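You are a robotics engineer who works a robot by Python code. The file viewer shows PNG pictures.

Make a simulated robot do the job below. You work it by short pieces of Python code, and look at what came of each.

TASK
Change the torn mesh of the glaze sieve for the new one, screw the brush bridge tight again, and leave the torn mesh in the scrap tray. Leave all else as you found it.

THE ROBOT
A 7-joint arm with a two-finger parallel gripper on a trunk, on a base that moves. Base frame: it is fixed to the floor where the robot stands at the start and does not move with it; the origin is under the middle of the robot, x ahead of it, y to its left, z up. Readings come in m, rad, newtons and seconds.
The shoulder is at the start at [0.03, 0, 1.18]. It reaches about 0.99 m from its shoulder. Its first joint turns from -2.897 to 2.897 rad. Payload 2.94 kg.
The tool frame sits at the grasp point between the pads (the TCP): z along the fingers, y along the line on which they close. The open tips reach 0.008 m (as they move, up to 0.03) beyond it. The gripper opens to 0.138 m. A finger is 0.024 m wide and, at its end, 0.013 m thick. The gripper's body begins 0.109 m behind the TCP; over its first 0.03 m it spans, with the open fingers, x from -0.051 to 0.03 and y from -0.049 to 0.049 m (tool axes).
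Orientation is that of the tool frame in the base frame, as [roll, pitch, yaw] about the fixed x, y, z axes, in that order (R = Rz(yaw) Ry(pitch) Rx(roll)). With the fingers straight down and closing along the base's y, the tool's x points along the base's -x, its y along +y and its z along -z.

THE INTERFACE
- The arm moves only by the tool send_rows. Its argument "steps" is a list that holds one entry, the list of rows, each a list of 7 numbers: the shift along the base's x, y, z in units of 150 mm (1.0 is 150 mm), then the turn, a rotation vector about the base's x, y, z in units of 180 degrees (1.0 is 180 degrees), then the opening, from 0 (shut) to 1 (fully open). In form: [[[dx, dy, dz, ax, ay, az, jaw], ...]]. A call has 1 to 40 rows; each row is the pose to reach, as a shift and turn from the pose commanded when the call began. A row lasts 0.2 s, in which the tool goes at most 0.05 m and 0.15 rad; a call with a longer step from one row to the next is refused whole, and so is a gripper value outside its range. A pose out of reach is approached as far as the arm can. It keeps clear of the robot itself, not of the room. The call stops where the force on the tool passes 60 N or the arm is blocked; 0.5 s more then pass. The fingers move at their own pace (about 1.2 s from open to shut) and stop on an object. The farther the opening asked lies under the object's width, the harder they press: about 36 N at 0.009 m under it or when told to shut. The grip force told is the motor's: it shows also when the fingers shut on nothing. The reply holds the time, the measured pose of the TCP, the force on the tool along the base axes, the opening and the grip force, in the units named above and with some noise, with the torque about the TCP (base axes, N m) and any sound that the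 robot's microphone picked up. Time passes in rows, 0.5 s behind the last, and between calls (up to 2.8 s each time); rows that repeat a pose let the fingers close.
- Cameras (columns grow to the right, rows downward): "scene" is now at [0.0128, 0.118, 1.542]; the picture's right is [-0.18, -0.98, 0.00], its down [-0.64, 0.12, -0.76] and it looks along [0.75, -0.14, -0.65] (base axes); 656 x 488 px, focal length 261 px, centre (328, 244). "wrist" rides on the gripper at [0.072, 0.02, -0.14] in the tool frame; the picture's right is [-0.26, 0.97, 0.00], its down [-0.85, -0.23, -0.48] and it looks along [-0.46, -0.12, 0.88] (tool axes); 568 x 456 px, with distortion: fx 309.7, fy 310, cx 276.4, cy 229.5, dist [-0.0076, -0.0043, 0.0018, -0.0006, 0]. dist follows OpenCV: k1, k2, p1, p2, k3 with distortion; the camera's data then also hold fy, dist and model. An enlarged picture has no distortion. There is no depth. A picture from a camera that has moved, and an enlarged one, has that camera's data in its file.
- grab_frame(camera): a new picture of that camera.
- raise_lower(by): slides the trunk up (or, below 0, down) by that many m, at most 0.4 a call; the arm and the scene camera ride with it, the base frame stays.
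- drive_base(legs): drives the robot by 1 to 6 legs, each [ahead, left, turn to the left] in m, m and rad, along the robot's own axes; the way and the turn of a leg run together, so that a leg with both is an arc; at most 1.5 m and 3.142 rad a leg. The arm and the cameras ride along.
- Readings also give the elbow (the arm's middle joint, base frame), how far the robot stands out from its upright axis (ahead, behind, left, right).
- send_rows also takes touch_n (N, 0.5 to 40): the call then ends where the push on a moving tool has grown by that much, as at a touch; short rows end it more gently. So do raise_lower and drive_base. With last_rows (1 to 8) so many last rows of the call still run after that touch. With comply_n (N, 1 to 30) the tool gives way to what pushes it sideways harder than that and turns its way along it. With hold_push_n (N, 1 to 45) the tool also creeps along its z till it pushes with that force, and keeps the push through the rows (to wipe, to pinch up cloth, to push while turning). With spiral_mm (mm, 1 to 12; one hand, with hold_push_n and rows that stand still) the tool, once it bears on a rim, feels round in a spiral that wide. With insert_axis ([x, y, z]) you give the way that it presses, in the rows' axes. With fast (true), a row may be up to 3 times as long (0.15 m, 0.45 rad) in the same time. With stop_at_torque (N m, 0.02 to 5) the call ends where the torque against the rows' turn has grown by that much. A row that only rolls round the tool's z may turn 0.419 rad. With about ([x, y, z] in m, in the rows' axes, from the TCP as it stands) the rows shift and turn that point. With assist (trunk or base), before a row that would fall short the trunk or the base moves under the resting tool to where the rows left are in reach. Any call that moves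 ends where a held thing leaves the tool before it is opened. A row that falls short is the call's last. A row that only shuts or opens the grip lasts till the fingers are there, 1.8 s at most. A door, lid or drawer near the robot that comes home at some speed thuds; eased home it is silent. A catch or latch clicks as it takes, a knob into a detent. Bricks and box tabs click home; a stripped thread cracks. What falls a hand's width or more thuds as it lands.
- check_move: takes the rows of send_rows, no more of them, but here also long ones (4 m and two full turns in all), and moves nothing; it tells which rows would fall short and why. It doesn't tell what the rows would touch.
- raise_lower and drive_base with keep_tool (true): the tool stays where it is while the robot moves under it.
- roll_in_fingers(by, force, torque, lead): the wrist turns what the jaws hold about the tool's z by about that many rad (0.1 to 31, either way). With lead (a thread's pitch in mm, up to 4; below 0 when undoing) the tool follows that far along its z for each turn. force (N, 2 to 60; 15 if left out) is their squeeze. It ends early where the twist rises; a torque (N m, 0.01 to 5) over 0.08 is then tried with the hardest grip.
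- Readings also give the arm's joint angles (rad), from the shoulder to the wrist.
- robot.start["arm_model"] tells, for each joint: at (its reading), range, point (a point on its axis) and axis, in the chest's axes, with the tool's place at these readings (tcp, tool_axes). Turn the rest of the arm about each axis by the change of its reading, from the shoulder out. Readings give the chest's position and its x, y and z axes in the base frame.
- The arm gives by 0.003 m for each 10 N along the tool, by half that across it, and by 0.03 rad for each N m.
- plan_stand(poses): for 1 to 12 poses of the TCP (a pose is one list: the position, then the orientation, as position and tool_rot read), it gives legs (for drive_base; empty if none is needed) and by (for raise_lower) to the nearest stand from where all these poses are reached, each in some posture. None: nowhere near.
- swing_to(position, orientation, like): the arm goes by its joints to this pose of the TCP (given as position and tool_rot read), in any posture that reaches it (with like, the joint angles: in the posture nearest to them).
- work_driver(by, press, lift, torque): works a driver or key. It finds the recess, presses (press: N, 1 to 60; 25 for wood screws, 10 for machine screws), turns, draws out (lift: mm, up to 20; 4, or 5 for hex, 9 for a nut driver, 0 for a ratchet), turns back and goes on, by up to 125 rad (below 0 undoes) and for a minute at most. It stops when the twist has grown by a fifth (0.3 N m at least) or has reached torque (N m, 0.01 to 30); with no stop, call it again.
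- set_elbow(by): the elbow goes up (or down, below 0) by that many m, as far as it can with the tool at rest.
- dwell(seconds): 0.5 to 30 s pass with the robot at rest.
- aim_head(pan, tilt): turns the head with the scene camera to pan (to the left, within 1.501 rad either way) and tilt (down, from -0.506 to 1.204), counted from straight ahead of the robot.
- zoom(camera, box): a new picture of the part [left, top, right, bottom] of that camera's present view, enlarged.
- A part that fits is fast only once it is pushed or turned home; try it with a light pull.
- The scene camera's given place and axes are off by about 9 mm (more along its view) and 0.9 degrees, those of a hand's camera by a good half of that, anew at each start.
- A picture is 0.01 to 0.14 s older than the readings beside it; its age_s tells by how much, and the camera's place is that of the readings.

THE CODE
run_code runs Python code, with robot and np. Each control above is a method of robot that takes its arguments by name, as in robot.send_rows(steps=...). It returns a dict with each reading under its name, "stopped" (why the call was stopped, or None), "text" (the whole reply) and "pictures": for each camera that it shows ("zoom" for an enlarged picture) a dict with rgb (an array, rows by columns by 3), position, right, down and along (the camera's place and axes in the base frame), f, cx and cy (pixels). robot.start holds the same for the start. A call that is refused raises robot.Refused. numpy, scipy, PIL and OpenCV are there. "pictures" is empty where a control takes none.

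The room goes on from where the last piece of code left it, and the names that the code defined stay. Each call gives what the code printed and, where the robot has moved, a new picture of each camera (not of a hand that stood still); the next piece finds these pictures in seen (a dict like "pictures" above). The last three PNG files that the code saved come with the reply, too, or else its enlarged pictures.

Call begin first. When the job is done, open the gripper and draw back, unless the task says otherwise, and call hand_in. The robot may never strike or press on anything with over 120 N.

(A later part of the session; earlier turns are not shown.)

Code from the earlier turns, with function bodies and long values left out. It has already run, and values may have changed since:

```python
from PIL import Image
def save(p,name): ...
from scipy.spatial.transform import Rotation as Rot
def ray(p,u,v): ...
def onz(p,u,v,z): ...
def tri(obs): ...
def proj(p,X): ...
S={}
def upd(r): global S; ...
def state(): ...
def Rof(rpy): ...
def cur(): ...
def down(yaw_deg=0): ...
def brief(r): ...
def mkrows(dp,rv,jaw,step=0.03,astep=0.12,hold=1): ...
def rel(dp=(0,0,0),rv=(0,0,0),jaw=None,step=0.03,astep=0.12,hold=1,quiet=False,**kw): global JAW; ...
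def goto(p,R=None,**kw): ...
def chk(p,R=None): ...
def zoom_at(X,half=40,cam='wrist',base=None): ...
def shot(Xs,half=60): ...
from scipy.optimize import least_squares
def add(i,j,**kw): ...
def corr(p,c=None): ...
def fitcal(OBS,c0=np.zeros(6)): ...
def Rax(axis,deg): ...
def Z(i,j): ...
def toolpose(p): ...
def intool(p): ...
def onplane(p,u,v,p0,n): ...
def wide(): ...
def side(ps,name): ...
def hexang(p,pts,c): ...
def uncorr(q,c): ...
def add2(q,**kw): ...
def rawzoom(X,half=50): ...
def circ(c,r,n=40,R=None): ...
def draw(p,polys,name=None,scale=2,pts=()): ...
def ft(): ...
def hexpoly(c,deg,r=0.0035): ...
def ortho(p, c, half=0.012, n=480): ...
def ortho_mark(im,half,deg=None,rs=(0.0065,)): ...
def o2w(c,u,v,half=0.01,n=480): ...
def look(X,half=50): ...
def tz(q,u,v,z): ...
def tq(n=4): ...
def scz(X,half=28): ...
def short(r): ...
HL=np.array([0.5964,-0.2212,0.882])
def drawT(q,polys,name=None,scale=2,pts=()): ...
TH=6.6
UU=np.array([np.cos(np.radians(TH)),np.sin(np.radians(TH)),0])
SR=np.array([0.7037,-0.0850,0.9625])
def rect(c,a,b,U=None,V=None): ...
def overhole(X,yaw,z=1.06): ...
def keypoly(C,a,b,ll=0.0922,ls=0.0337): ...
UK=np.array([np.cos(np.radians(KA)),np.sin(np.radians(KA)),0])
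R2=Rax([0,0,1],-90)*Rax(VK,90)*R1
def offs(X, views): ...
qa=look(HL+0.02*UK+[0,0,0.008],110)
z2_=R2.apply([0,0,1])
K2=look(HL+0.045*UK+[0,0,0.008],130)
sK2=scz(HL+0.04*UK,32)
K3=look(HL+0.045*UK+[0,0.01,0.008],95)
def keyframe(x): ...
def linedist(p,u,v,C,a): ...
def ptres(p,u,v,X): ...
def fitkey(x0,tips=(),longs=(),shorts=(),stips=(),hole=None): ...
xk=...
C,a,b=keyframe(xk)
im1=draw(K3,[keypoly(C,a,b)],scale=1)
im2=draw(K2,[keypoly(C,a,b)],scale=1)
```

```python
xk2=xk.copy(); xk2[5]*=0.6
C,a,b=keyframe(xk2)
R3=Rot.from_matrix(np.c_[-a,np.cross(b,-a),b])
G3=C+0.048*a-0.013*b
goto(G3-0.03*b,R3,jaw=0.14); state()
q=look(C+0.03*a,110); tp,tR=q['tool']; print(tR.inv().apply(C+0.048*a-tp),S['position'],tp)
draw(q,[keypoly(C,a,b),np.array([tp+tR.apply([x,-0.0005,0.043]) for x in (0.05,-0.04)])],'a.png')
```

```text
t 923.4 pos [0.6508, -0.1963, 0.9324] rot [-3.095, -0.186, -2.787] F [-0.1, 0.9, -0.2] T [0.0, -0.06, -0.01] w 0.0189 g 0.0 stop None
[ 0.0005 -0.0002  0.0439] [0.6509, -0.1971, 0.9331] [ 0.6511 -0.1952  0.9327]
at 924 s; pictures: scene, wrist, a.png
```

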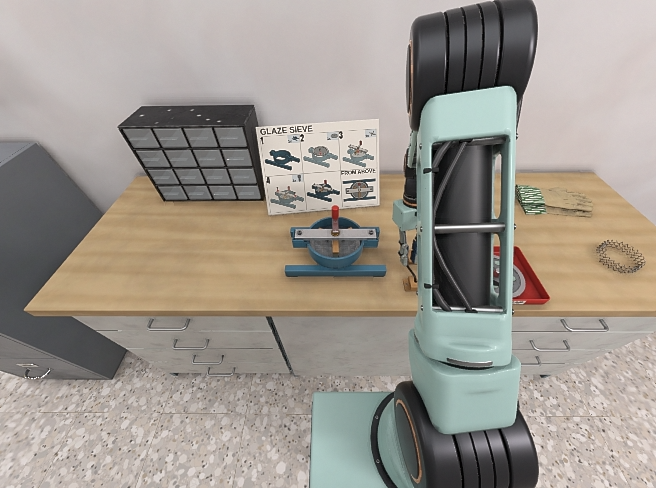

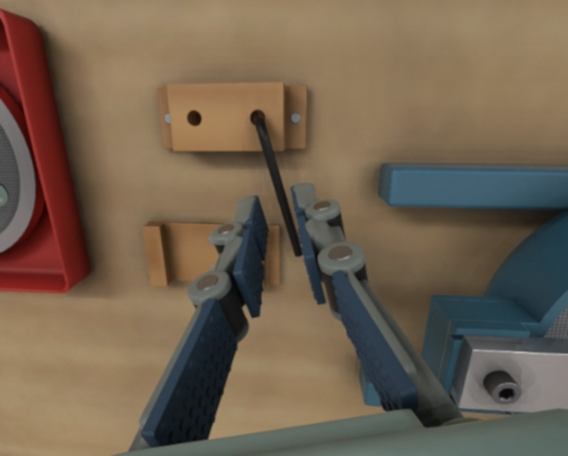

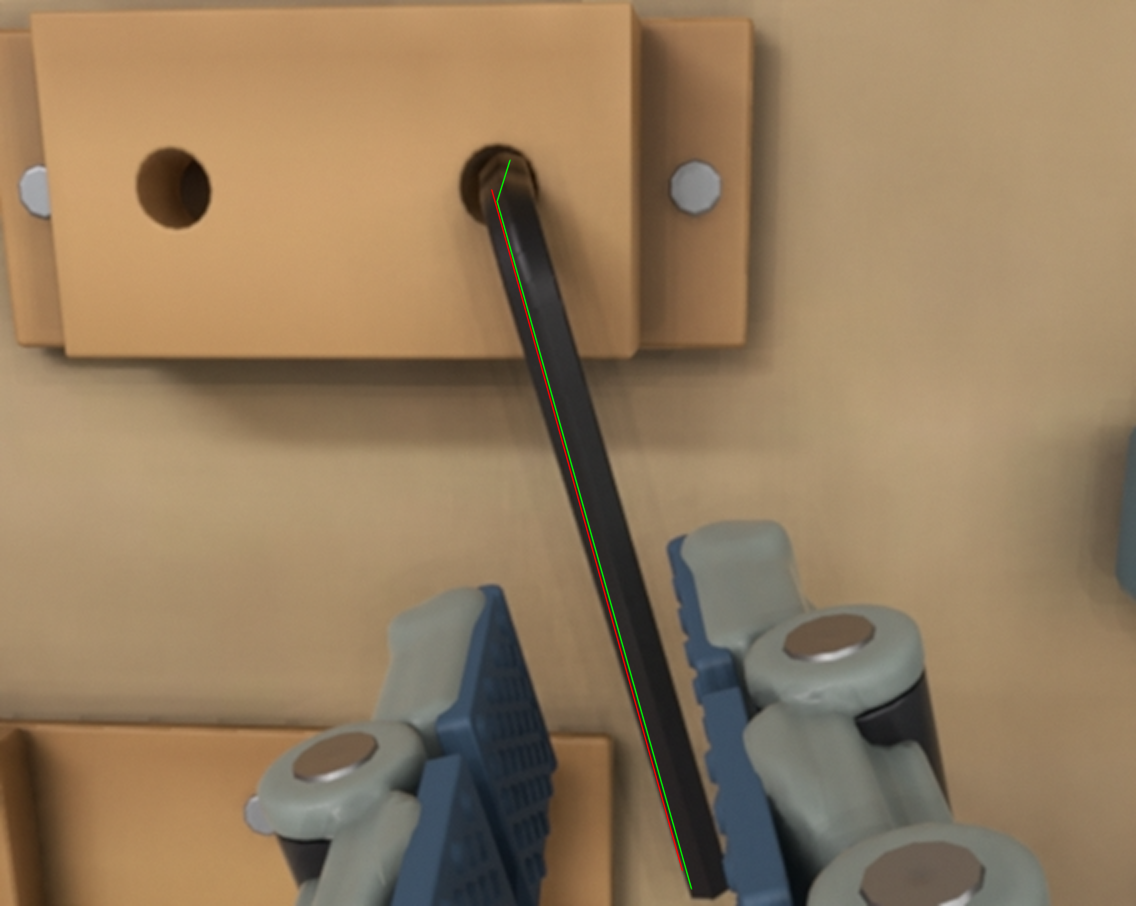

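```python
rel(tR.apply([0,0.0018,0.030]),step=0.003,touch_n=3)
rel(jaw=0.0,hold=2); print(tq(2))
KG2=cur()
qa=look(C+0.02*a,110)
rel([0,0,0.008]-0.018*b,step=0.002,touch_n=4); print(tq(1))
rel([0,0,0.03])
goto([0.64,-0.2,0.98],down(TH)); state()
qb=look(np.array(S['position'])+down(TH).apply([0.03,0,0.02]),110)
side([qa,qb],'a.png'); sq=scz(np.array(S['position'])+down(TH).apply([0.02,0,0.02]),35); save(sq,'b.png')
```

```text
t 926.4 pos [0.6451, -0.1979, 0.9021] rot [-3.098, -0.188, -2.785] F [0.5, 0.3, 0.0] T [0.0, 0.01, 0.01] w 0.0189 g 0.1 stop None
t 927.6 pos [0.646, -0.1986, 0.9033] rot [-3.094, -0.185, -2.783] F [0.6, -2.0, 0.2] T [-0.06, 0.0, 0.12] w 0.0058 g 34.7 stop None
(array([ 0.5, -2.3,  0.1]), array([-0.03 , -0.015,  0.13 ]))
t 931.7 pos [0.648, -0.1965, 0.929] rot [-3.095, -0.185, -2.786] F [-0.3, -0.1, -0.5] T [0.0, 0.03, 0.01] w 0.0058 g 34.5 stop None
(array([ 0.2,  0.3, -0.4]), array([-0.02, -0.01,  0.01]))
t 933.0 pos [0.6485, -0.1935, 0.958] rot [-3.095, -0.187, -2.786] F [-0.2, -0.5, -0.1] T [0.02, 0.02, 0.02] w 0.0058 g 35.2 stop None
t 934.2 pos [0.6393, -0.2012, 0.9804] rot [-3.14, 0.0, -3.023] F [-0.8, -1.2, -0.8] T [-0.01, -0.01, -0.01] w 0.0058 g 34.3 stop None
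at 935 s; pictures: scene, wrist, a.png, b.png
```

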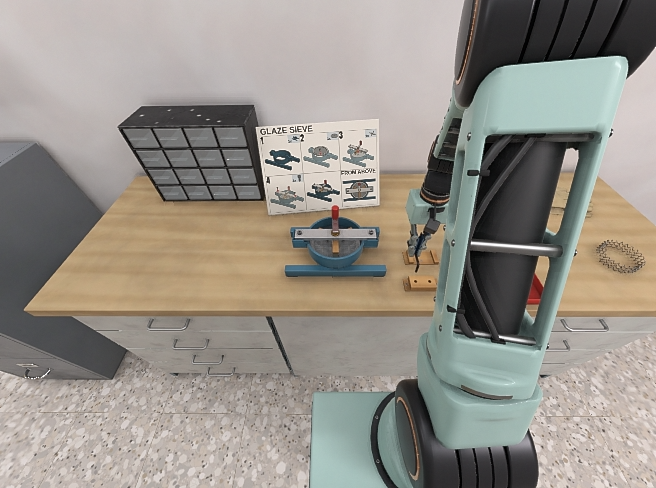

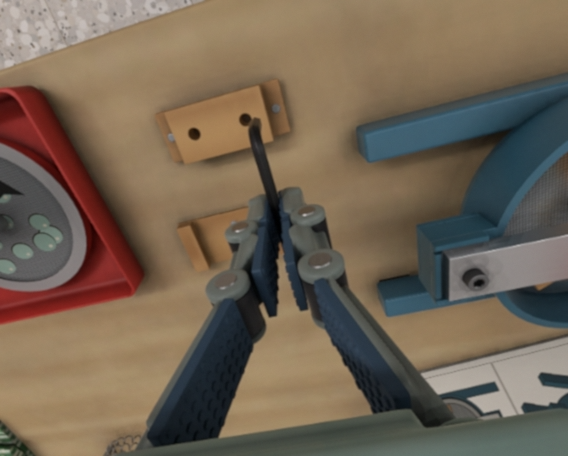

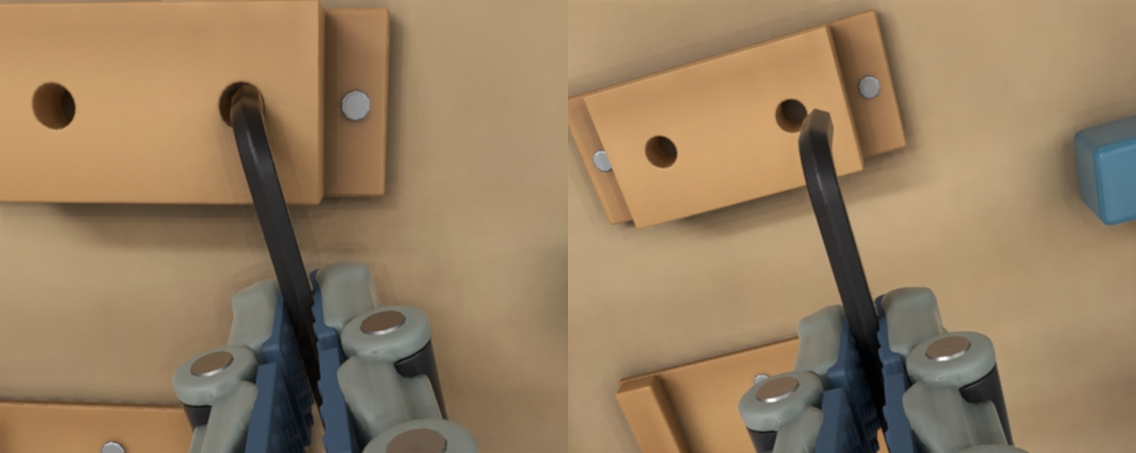

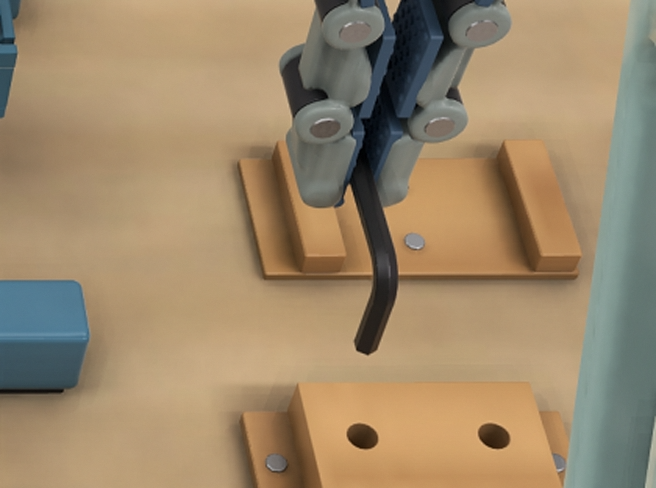

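```python
ST3=np.array([0.048,-0.0005,0.0465])
rel([0,0,0.075])
R=down(85)
goto(SR+[0,0,0.05]-R.apply(ST3),R)
goto(SR+[0,0,0.016]-R.apply(ST3),R,step=0.01); state()
print(S['joint angles'],S['elbow'])
q=look(SR+[0,0,0.01],50); sq=scz(SR+[0,0.03,0.02],32)
draw(q,[circ(SR,0.0065),hexpoly(SR,25)],'a.png'); draw(sq,[],'b.png')
```

```text
t 935.8 pos [0.641, -0.2015, 1.0563] rot [-3.14, 0.0, -3.023] F [1.1, -0.1, 0.4] T [-0.02, -0.01, -0.02] w 0.0058 g 34.9 stop None
t 938.6 pos [0.7038, -0.0386, 1.0597] rot [-3.137, 0.003, -1.656] F [0.2, 0.4, -1.0] T [0.01, -0.02, 0.0] w 0.0058 g 34.2 stop None
t 939.8 pos [0.7087, -0.0367, 1.0223] rot [3.135, 0.0, -1.658] F [0.2, -0.1, -1.0] T [-0.02, 0.02, 0.0] w 0.0058 g 35.0 stop None
[-0.14, 0.525, -0.031, 1.653, 0.023, 0.967, -1.269] [0.4106, -0.1013, 1.465]
at 940 s; pictures: scene, wrist, a.png, b.png
```

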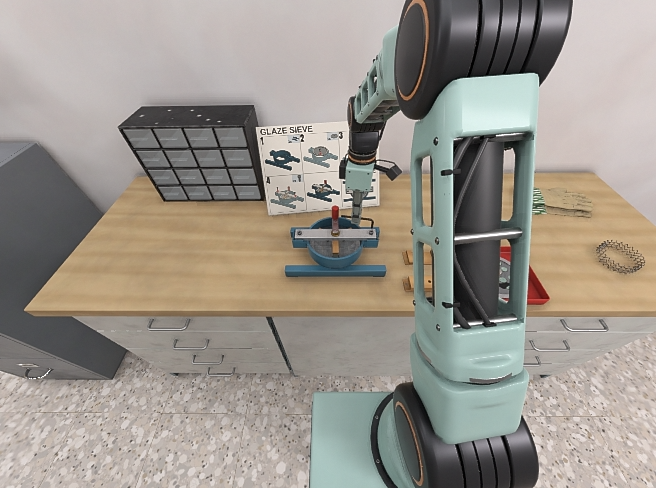

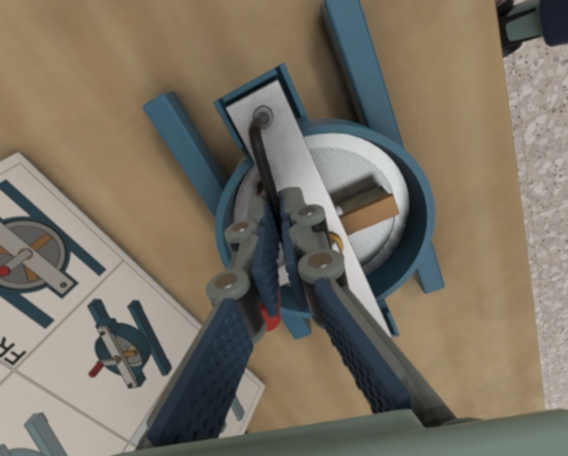

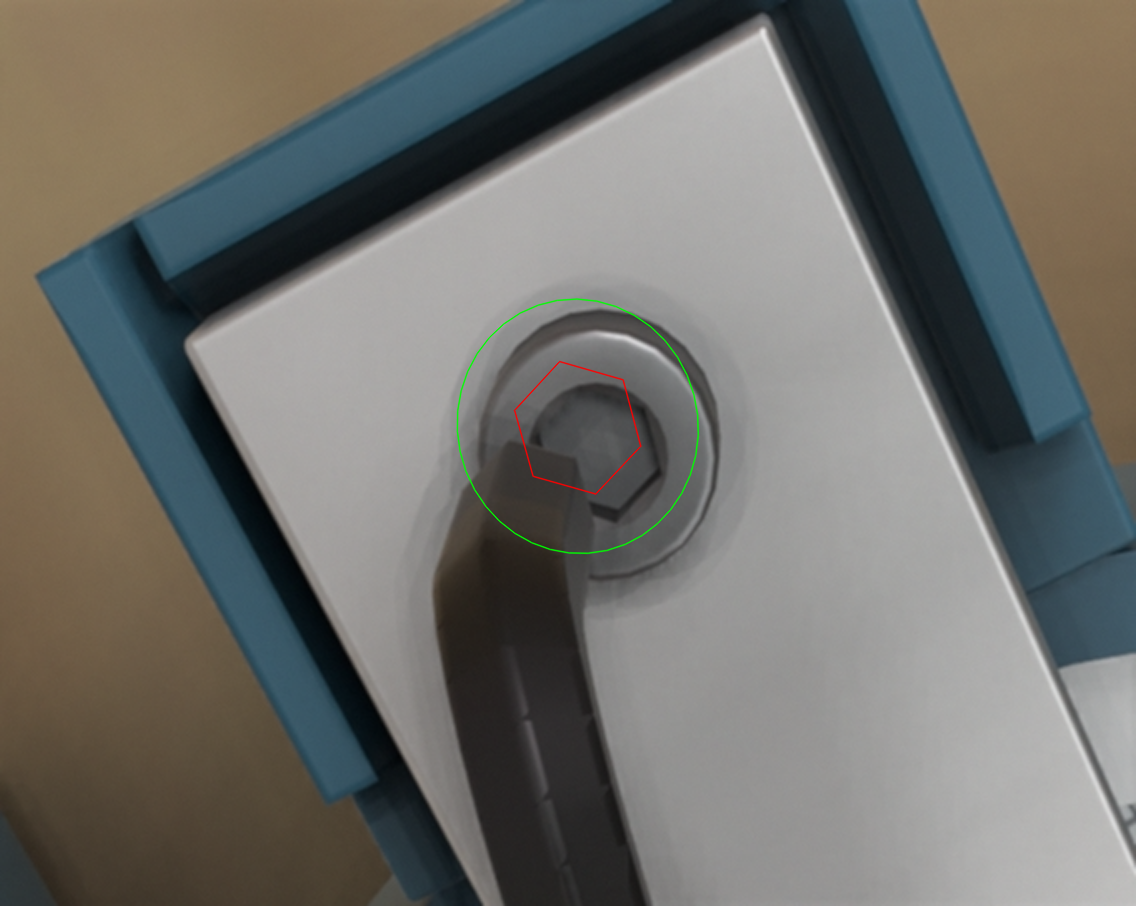

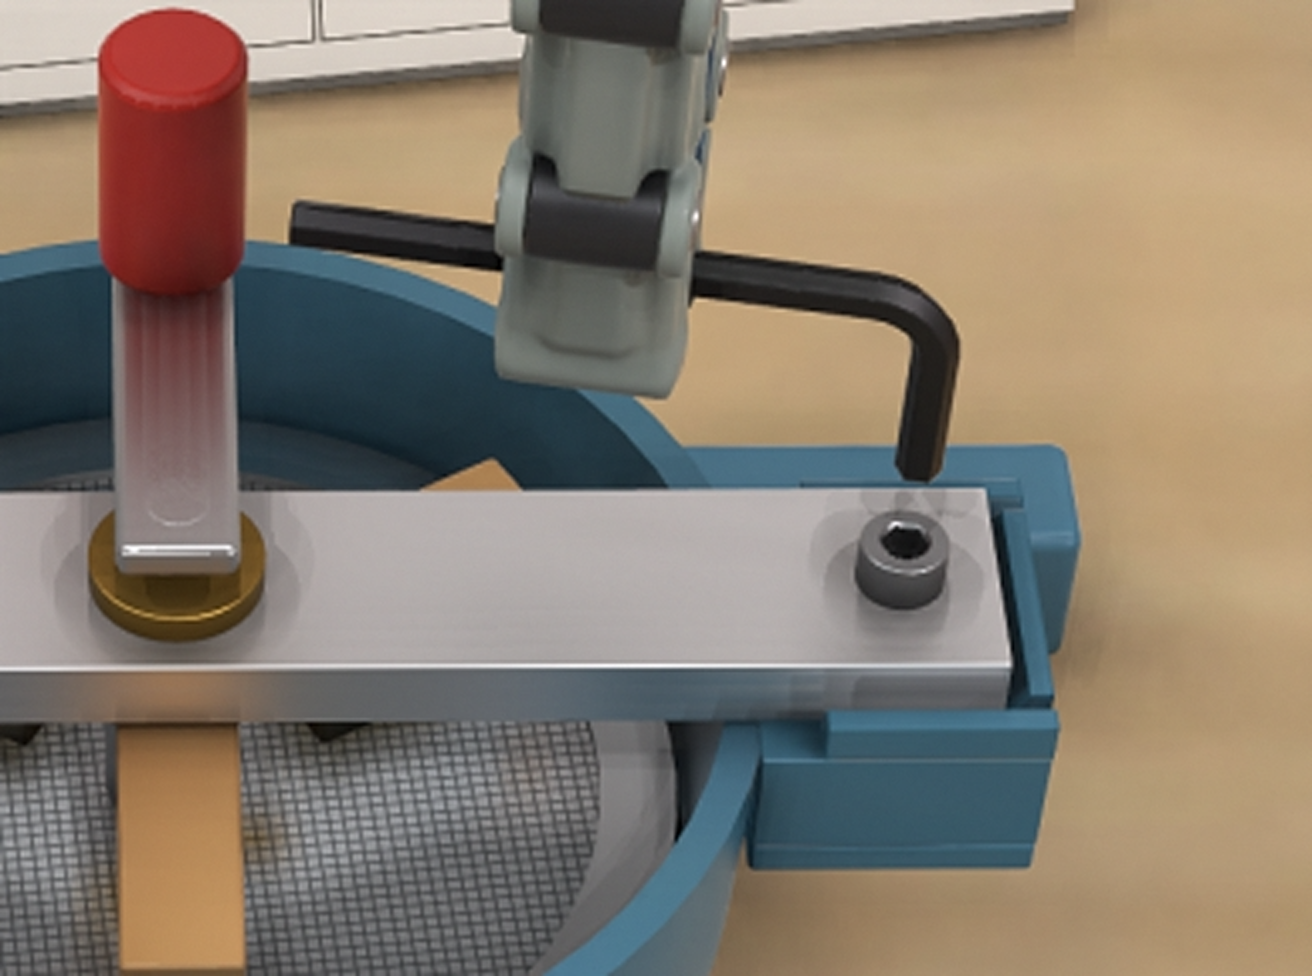

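```python
tp,tR=q['tool']
D,e=offs(SR+[0,0,0.007],[(q,(598/2,452/2),(528/2,504/2)),(sq,(904/2,540/2),(920/2,465/2))]); print(D,e)
# shift the scene picture so that the screw falls on SR
sq2=dict(sq); o,d=ray(sq,904/2,540/2); r_=SR-o; sq2['position']=o+(r_-(r_@d)*d)
n=tR.apply([0,1,0]); p0=SR+D
A1_=onplane(sq2,298/2,224/2,p0,n);A2_=onplane(sq2,860/2,293/2,p0,n); dd=A1_-A2_; print('long leg slope',np.degrees(np.arcsin(dd[2]/np.linalg.norm(dd))),A1_-p0,A2_-p0)
B1=onplane(sq2,10/2,664/2,SR-0.018*UU,UU);B2=onplane(sq2,1005/2,666/2,SR-0.018*UU,UU); dd=B1-B2; print('bridge slope',np.degrees(np.arcsin(dd[2]/np.linalg.norm(dd))),B1,B2)
print('tip in tool',tR.inv().apply(onz(q,528/2,504/2,SR[2]+D[2])-tp))
drawT(q,[keypoly(np.array([0.0475,-0.0005,0.0135]),np.array([-1,0,0.]),np.array([0,0,1.]))],'a.png')
```

```text
[ 0.0032 -0.0004  0.0125] [-0.  -0.4 -1.2 -0.5]
long leg slope -1.2528610375550093 [0.0081 0.0906 0.0292] [0.0012 0.0119 0.031 ]
bridge slope 0.15323481839204897 [0.671  0.041  0.9556] [ 0.6874 -0.1004  0.9552]
tip in tool [ 0.0471 -0.0014  0.0478]
at 940 s; pictures: a.png
```

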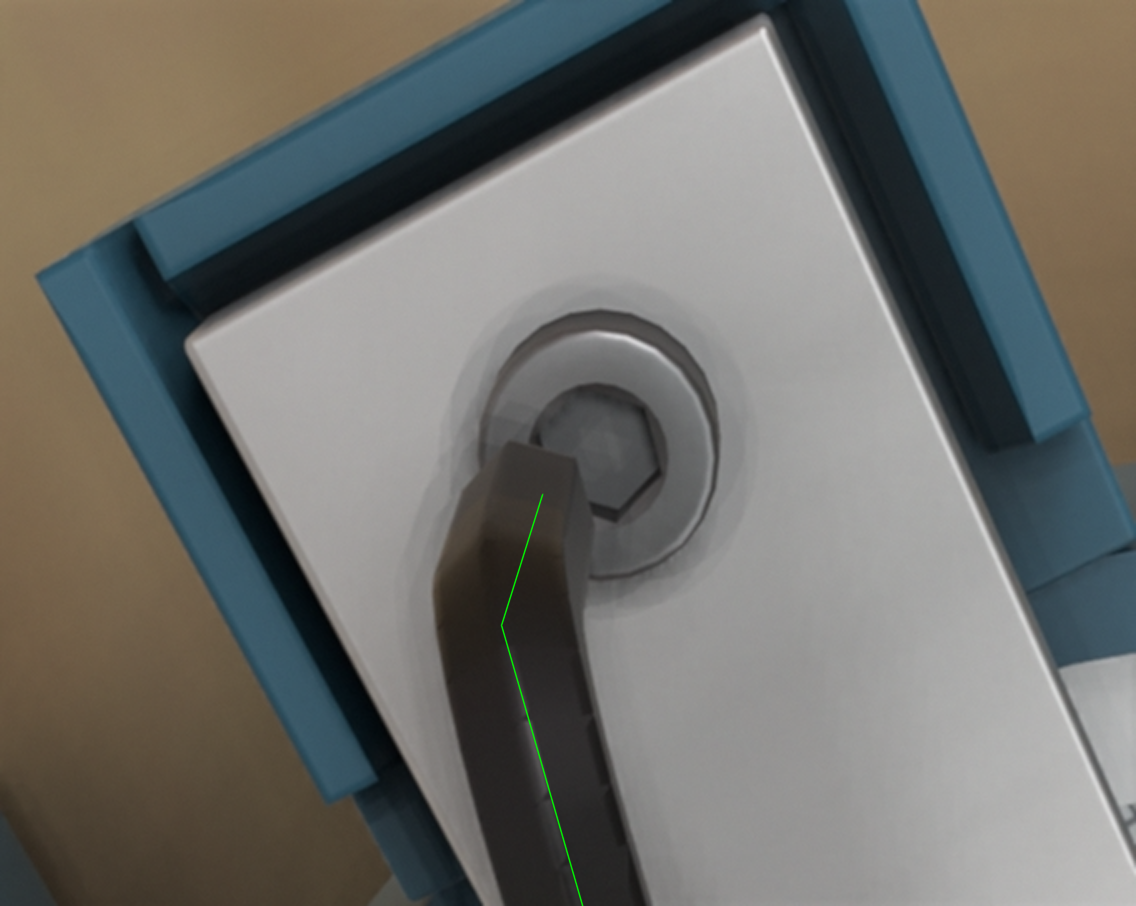

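```python
ST3=np.array([0.0471,-0.0014,0.0478]); BT3=np.array([0.022,-0.025,1.0]); BT3/=np.linalg.norm(BT3)
def reltip(dp,rv=(0,0,0),T=None,**kw):
    T=ST3 if T is None else T
    p0,R0=cur(); w=R0.apply(T); rv=np.array(rv,float)
    return rel(np.array(dp,float)+w-Rot.from_rotvec(rv).apply(w),rv,**kw)
rv=np.cross(cur()[1].apply(BT3),[0,0,-1.]); print(rv)
reltip([-D[0],-D[1],-(D[2]-0.004)],rv,step=0.003); state()
q=look(SR+[0,0,0.005],47); sq=scz(SR+[0,0.0,0.01],28)
draw(q,[],'a.png'); draw(sq,[],'b.png')
```

```text
[0.0217 0.0186 0.    ]
t 941.1 pos [0.709, -0.0374, 1.0178] rot [3.113, 0.016, -1.66] F [-0.1, -0.4, -0.4] T [-0.01, -0.02, -0.03] w 0.0058 g 34.5 stop None
at 942 s; pictures: scene, wrist, a.png, b.png
```

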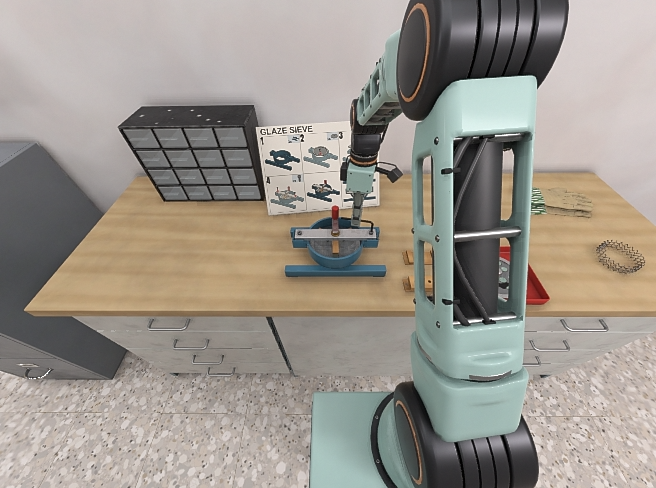

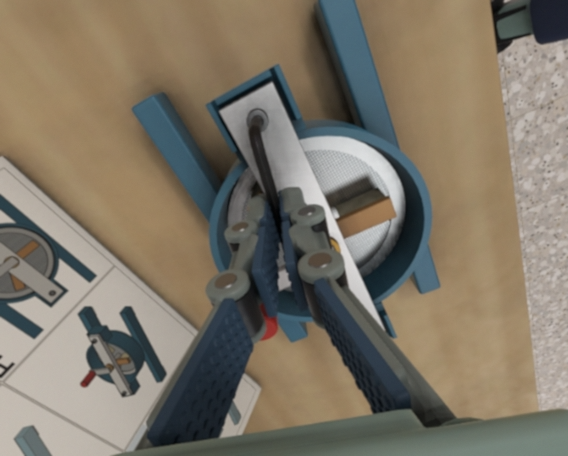

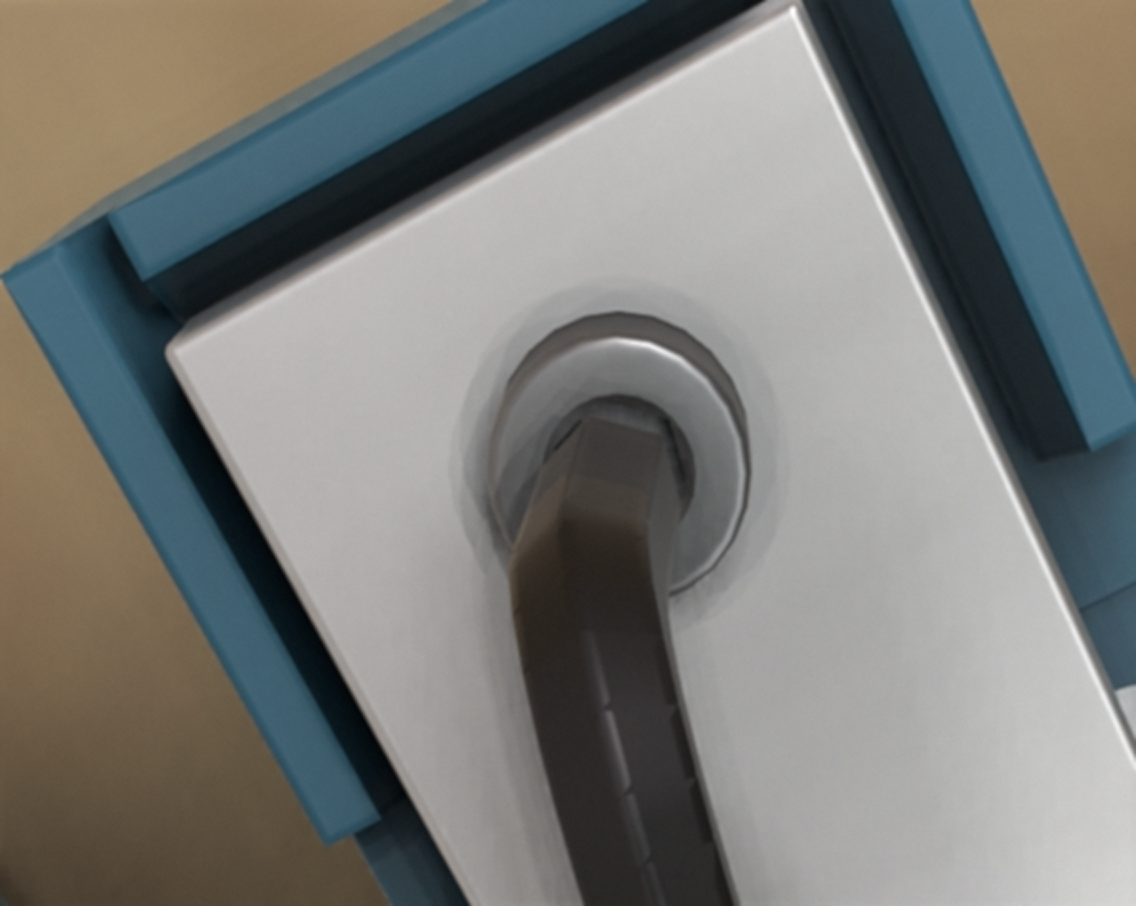

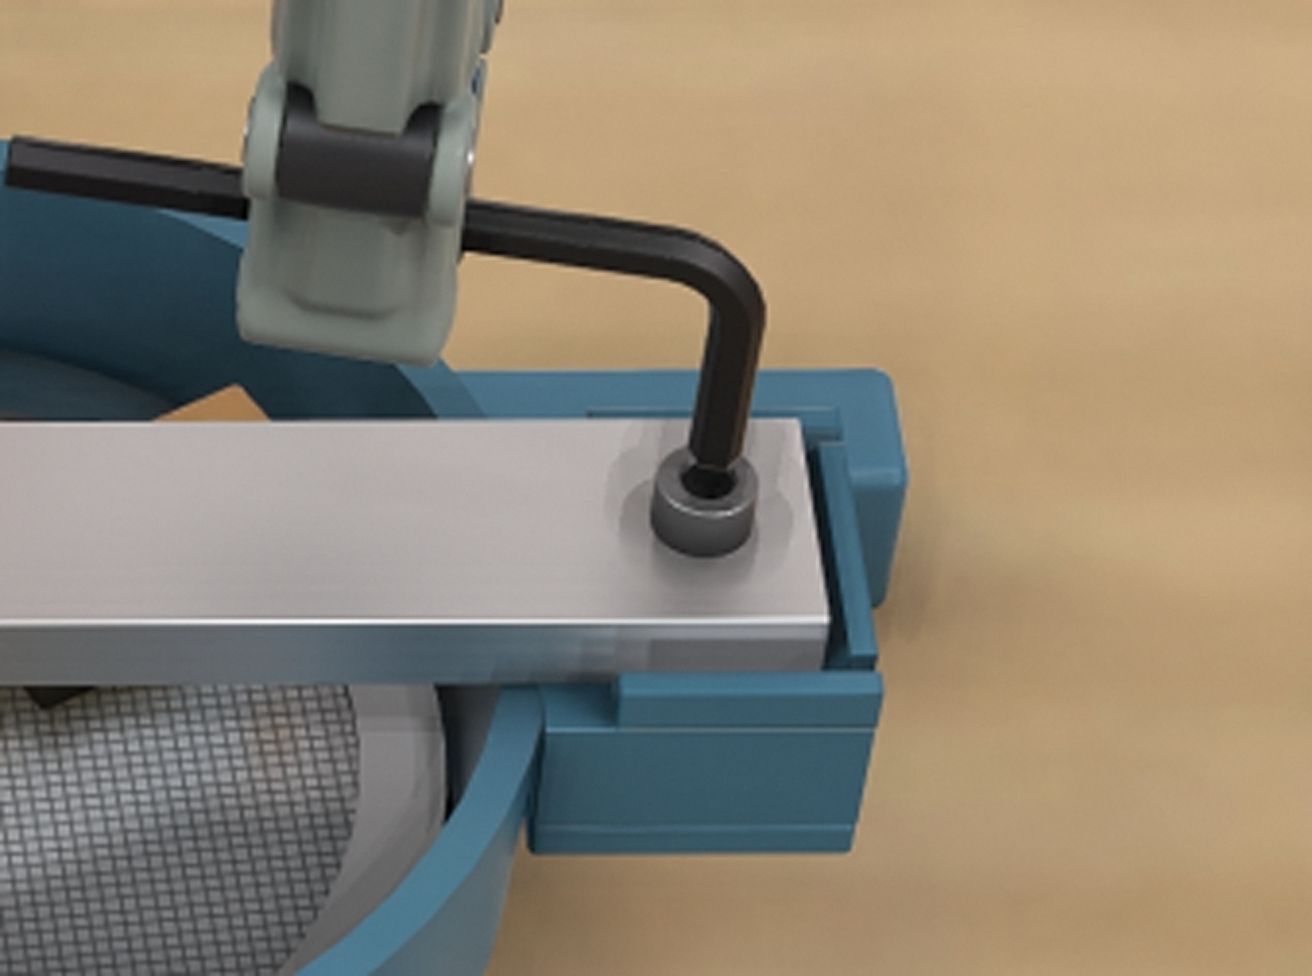

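```python
D,e=offs(SR+[0,0,0.002],[(q,(617/2,474/2),(604/2,485/2)),(sq,(706/2,482/2),(715/2,455/2))]); print(D,e)
z0=S['position'][2]
rel([-D[0],-D[1],0],hold=1)
rel([0,0,-0.012],step=0.0005,hold=0,touch_n=2.5); print(tq(2), z0-S['position'][2])
q=look(SR+[0,0,0.005],47); sq=scz(SR+[0,0.0,0.01],28)
draw(q,[],'a.png'); draw(sq,[],'b.png')
```

```text
[ 0.0004 -0.0004  0.0047] [-0.  -0.2 -0.6 -0.2]
t 942.2 pos [0.707, -0.0364, 1.0168] rot [3.113, 0.015, -1.658] F [0.7, -0.6, 0.0] T [0.01, -0.02, -0.03] w 0.0058 g 34.3 stop None
t 945.7 pos [0.7077, -0.0371, 1.0112] rot [3.113, 0.016, -1.658] F [-0.8, 0.2, 0.1] T [0.02, -0.02, 0.01] w 0.0058 g 34.6 stop stopped in row 15: the force on the tool changed by as much as was asked; the commanded pose now lies on the row's line, as far along as the tool got
(array([ 0.2, -0.2, -0.5]), array([0.025, 0.   , 0.03 ])) 0.006399999999999961
at 947 s; pictures: scene, wrist, a.png, b.png
```

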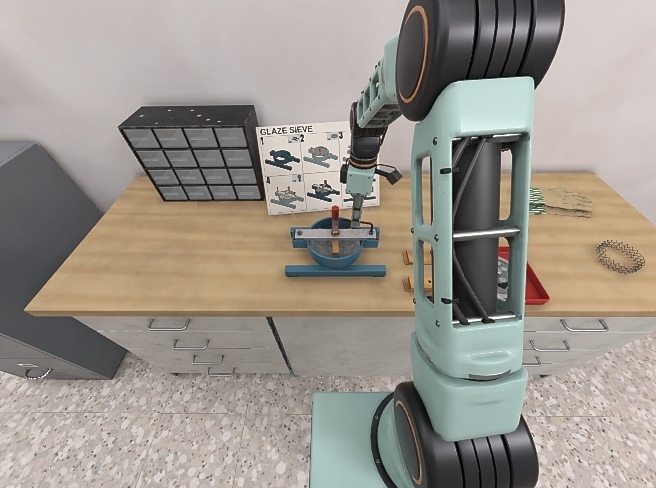

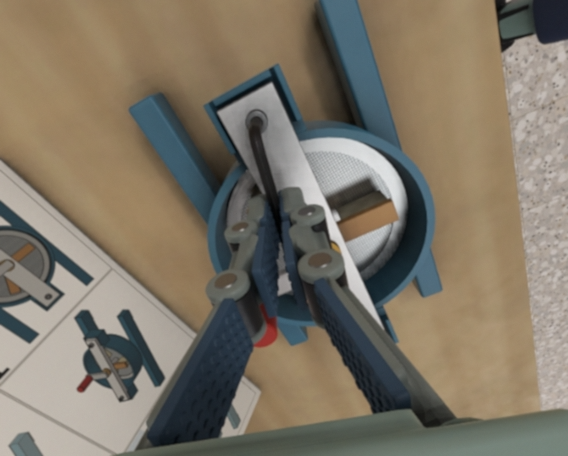

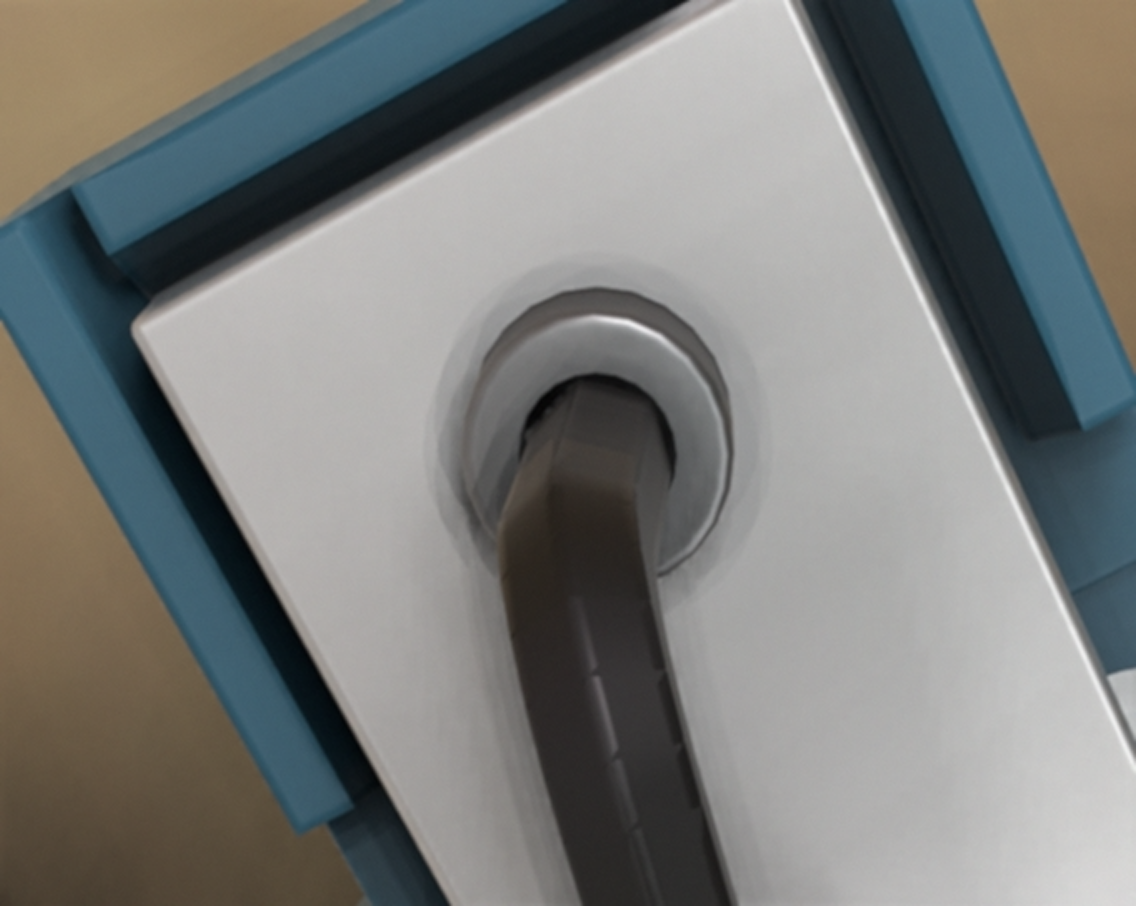

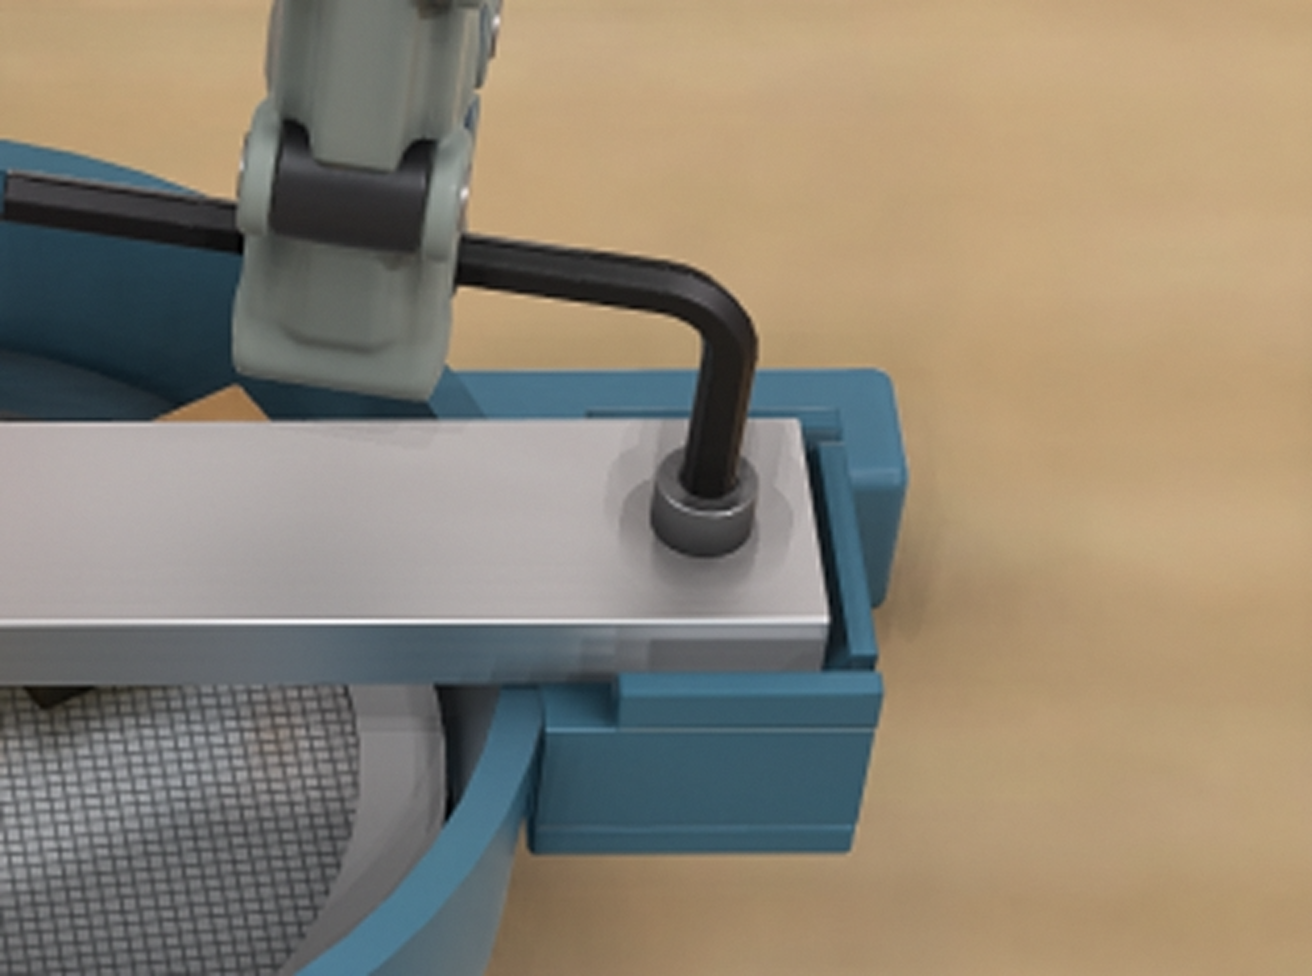

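```python
for i in range(8):
    rel([0,0,-0.0005],hold=1,quiet=True); f=tq(2); print(S['position'],f)
    if f[0][2]>3: break
sq1=scz(SR+[0,0.0,0.01],28); side([sq,sq1],'b.png')
```

```text
[0.7078, -0.0371, 1.0114] (array([ 0.2,  0.1, -0.4]), array([ 0.01, -0.03,  0.04]))
[0.7076, -0.0372, 1.0093] (array([ 0.2, -0.1, -0.2]), array([ 0.035, -0.005, -0.01 ]))
[0.7077, -0.0372, 1.0093] (array([ 0.5, -0. , -0.2]), array([ 0.   , -0.005,  0.03 ]))
[0.7077, -0.0372, 1.0093] (array([ 0.5,  0.1, -0.3]), array([ 0.01, -0.01,  0.03]))
[0.7068, -0.038, 1.0083] (array([ 0.7, -1.9, -0. ]), array([-0.075, -0.05 ,  0.02 ]))
[0.7068, -0.0381, 1.0084] (array([ 0.4, -0.7, -0.1]), array([-0.055, -0.005,  0.035]))
[0.7077, -0.0377, 1.0082] (array([ 1.4, -1.2, -0. ]), array([-0.1  , -0.055,  0.095]))
[0.7082, -0.0359, 1.0079] (array([ 0.9, -2.2,  1. ]), array([-0.155, -0.045,  0.05 ]))
at 959 s; pictures: scene, wrist, b.png
```

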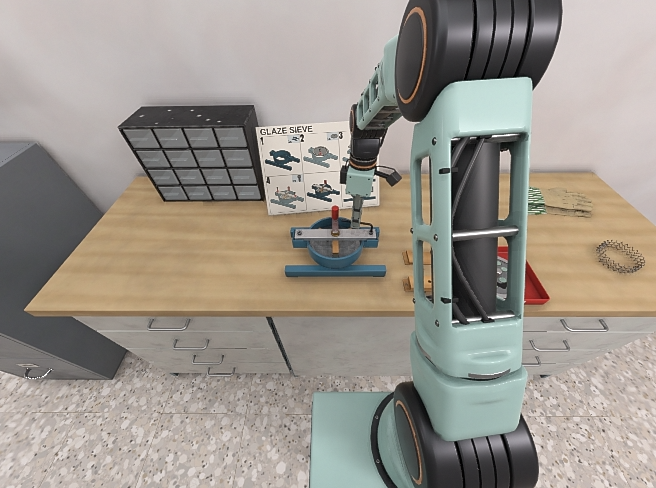

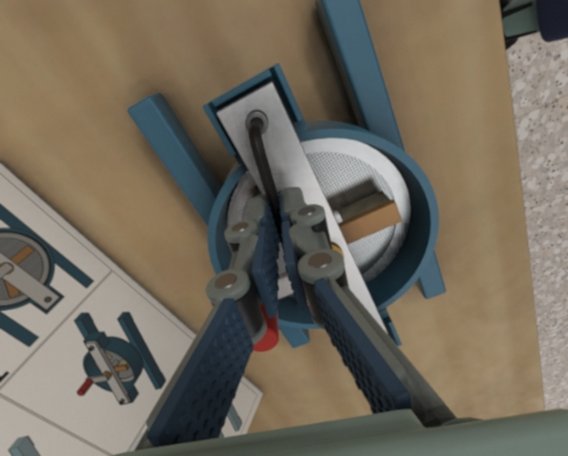

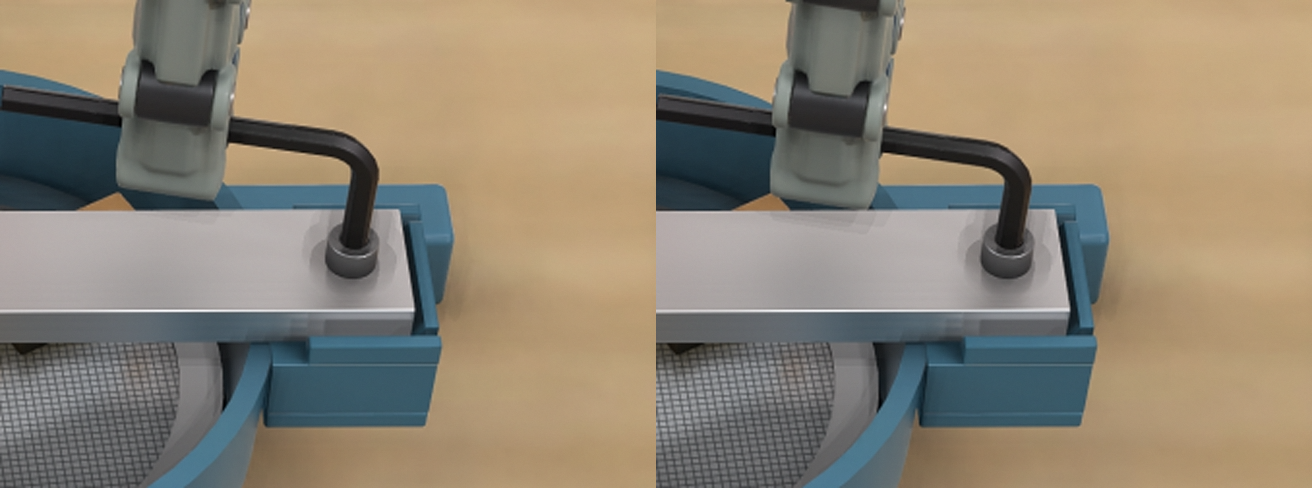

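```python
rel([0.0002,-0.0005,-0.0006],hold=1,quiet=True); print(tq(2))
def wrench(n=2):
    F,T=tq(n); p0,R0=cur(); w=R0.apply(ST3)
    M=T+np.cross(-w,F)
    return F,M,np.degrees(S['tool_rot'][2])+180
def turn(n,da=0.03,lim=1.0,log=None):
    for i in range(n):
        reltip([0,0,0],[0,0,-da],astep=0.015,hold=1,quiet=True)
        F,M,y=wrench(); print(f"yaw {y:.1f} M {M.round(2)} F {F} w {S['width']} z {S['position'][2]}", S['stopped'] or '', [l for l in S['text'].split('\n') if 'sound' in l])
        if M[2]>lim or np.hypot(F[0],F[1])>12: break
print(wrench())
turn(10,0.03,0.7)
sq1=scz(SR+[0,0.0,0.01],28); side([sq,sq1],'b.png')
```

```text
(array([ 2.1, -0.4,  2.5]), array([-0.155, -0.095,  0.095]))
(array([ 2.4, -0.2,  2.6]), array([-0.0357,  0.0167, -0.0111]), np.float64(84.7171186697441))
yaw 83.3 M [-0.  0. -0.] F [ 1.9 -0.3  0.2] w 0.0058 z 1.0079  []
yaw 81.3 M [ 0.02  0.01 -0.  ] F [ 1.5 -0.2  0.6] w 0.0058 z 1.0084  []
yaw 80.0 M [-0.04 -0.04  0.07] F [ 1.8 -0.1  2.8] w 0.0058 z 1.0073  []
yaw 78.3 M [-0.17 -0.08  0.3 ] F [-1.2  1.7  0.4] w 0.0058 z 1.0073  []
yaw 76.8 M [-0.08 -0.2   0.32] F [-2.5  0.1 -0.1] w 0.0058 z 1.0071  []
yaw 75.0 M [-0.17 -0.08  0.35] F [-1.7 -0.4 -0.8] w 0.0058 z 1.0064  []
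yaw 73.5 M [-0.2  -0.07  0.35] F [-1.2 -1.4 -0.2] w 0.0062 z 1.0072  []
yaw 71.6 M [-0.2  -0.11  0.41] F [-1.3 -1.2 -0.2] w 0.0062 z 1.0069  []
yaw 69.9 M [-0.19 -0.08  0.38] F [-1.  -1.2 -0.2] w 0.0062 z 1.0067  []
yaw 68.4 M [-0.11 -0.11  0.37] F [-1.3 -1.5 -0.3] w 0.0062 z 1.0076  []
at 979 s; pictures: scene, wrist, b.png
```

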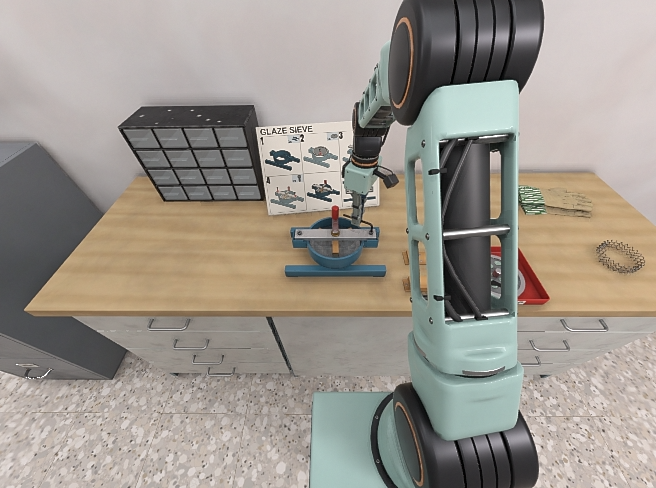

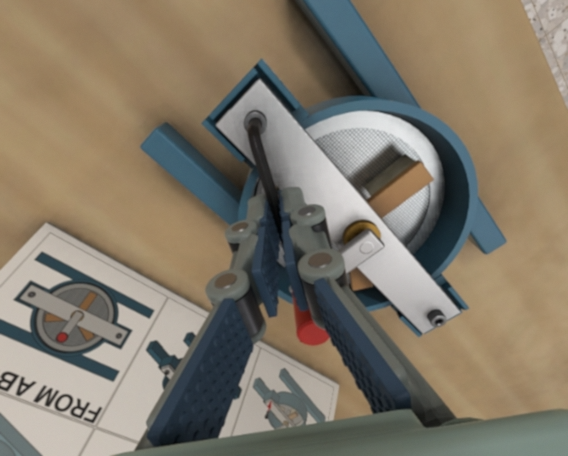

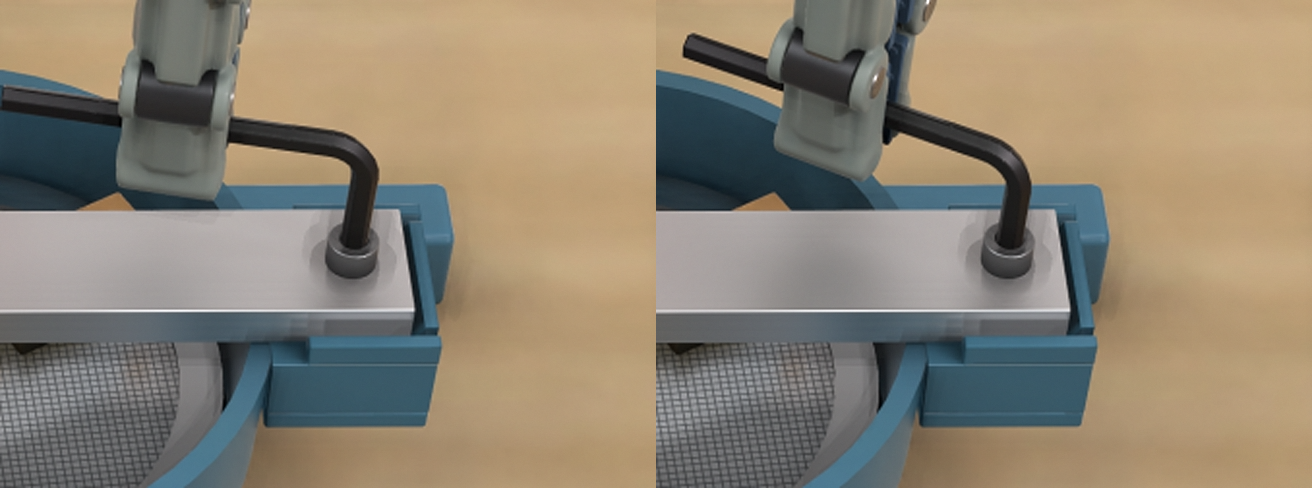

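```python
LOG=[]
def turn(n,da=0.03,lim=1.0):
    F=np.zeros(3)
    for i in range(n):
        dz=-0.0003 if (i==0 or F[2]<1.0) else 0
        reltip([0,0,dz],[0,0,-da],astep=0.015,hold=1,quiet=True)
        txt=S['text']; stp=S['stopped']
        F,M,y=wrench(); LOG.append((y,M[2])); print(f"yaw {y:.1f} M {M.round(2)} F {F} w {S['width']} z {S['position'][2]}", stp or '', [l for l in txt.split('\n') if 'sound' in l or 'heard' in l])
        if M[2]>lim or np.hypot(F[0],F[1])>12: break
turn(10,0.05,0.75)
sq1=scz(SR+[0,0.0,0.01],28); side([sq,sq1],'b.png')
```

```text
yaw 65.1 M [-0.05 -0.14  0.41] F [-2.3  0.1  1.9] w 0.0062 z 1.006  []
yaw 62.5 M [-0.08 -0.12  0.44] F [-1.5  1.4  2.2] w 0.0062 z 1.0066  []
yaw 59.5 M [-0.04 -0.14  0.47] F [-2.   2.3  2.9] w 0.0062 z 1.0067  []
yaw 56.7 M [-0.12 -0.15  0.46] F [-1.7  1.8  0.9] w 0.0062 z 1.0075  []
yaw 53.9 M [-0.12 -0.14  0.45] F [-2.4  0.8  2.6] w 0.0062 z 1.0059  []
yaw 51.3 M [-0.12 -0.12  0.49] F [-2.5  1.   0. ] w 0.0062 z 1.0065  []
yaw 48.4 M [-0.06 -0.09  0.45] F [-1.7 -0.4  2.2] w 0.0062 z 1.0067  []
yaw 45.4 M [-0.09 -0.17  0.58] F [-2.  -1.2  2.7] w 0.0062 z 1.0062  []
yaw 42.7 M [-0.16 -0.12  0.53] F [-1.9  1.4  2.5] w 0.0062 z 1.0069  []
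yaw 39.9 M [-0.1  -0.18  0.6 ] F [-2.   1.6  2.5] w 0.0062 z 1.0067  []
at 1000 s; pictures: scene, wrist, b.png
```

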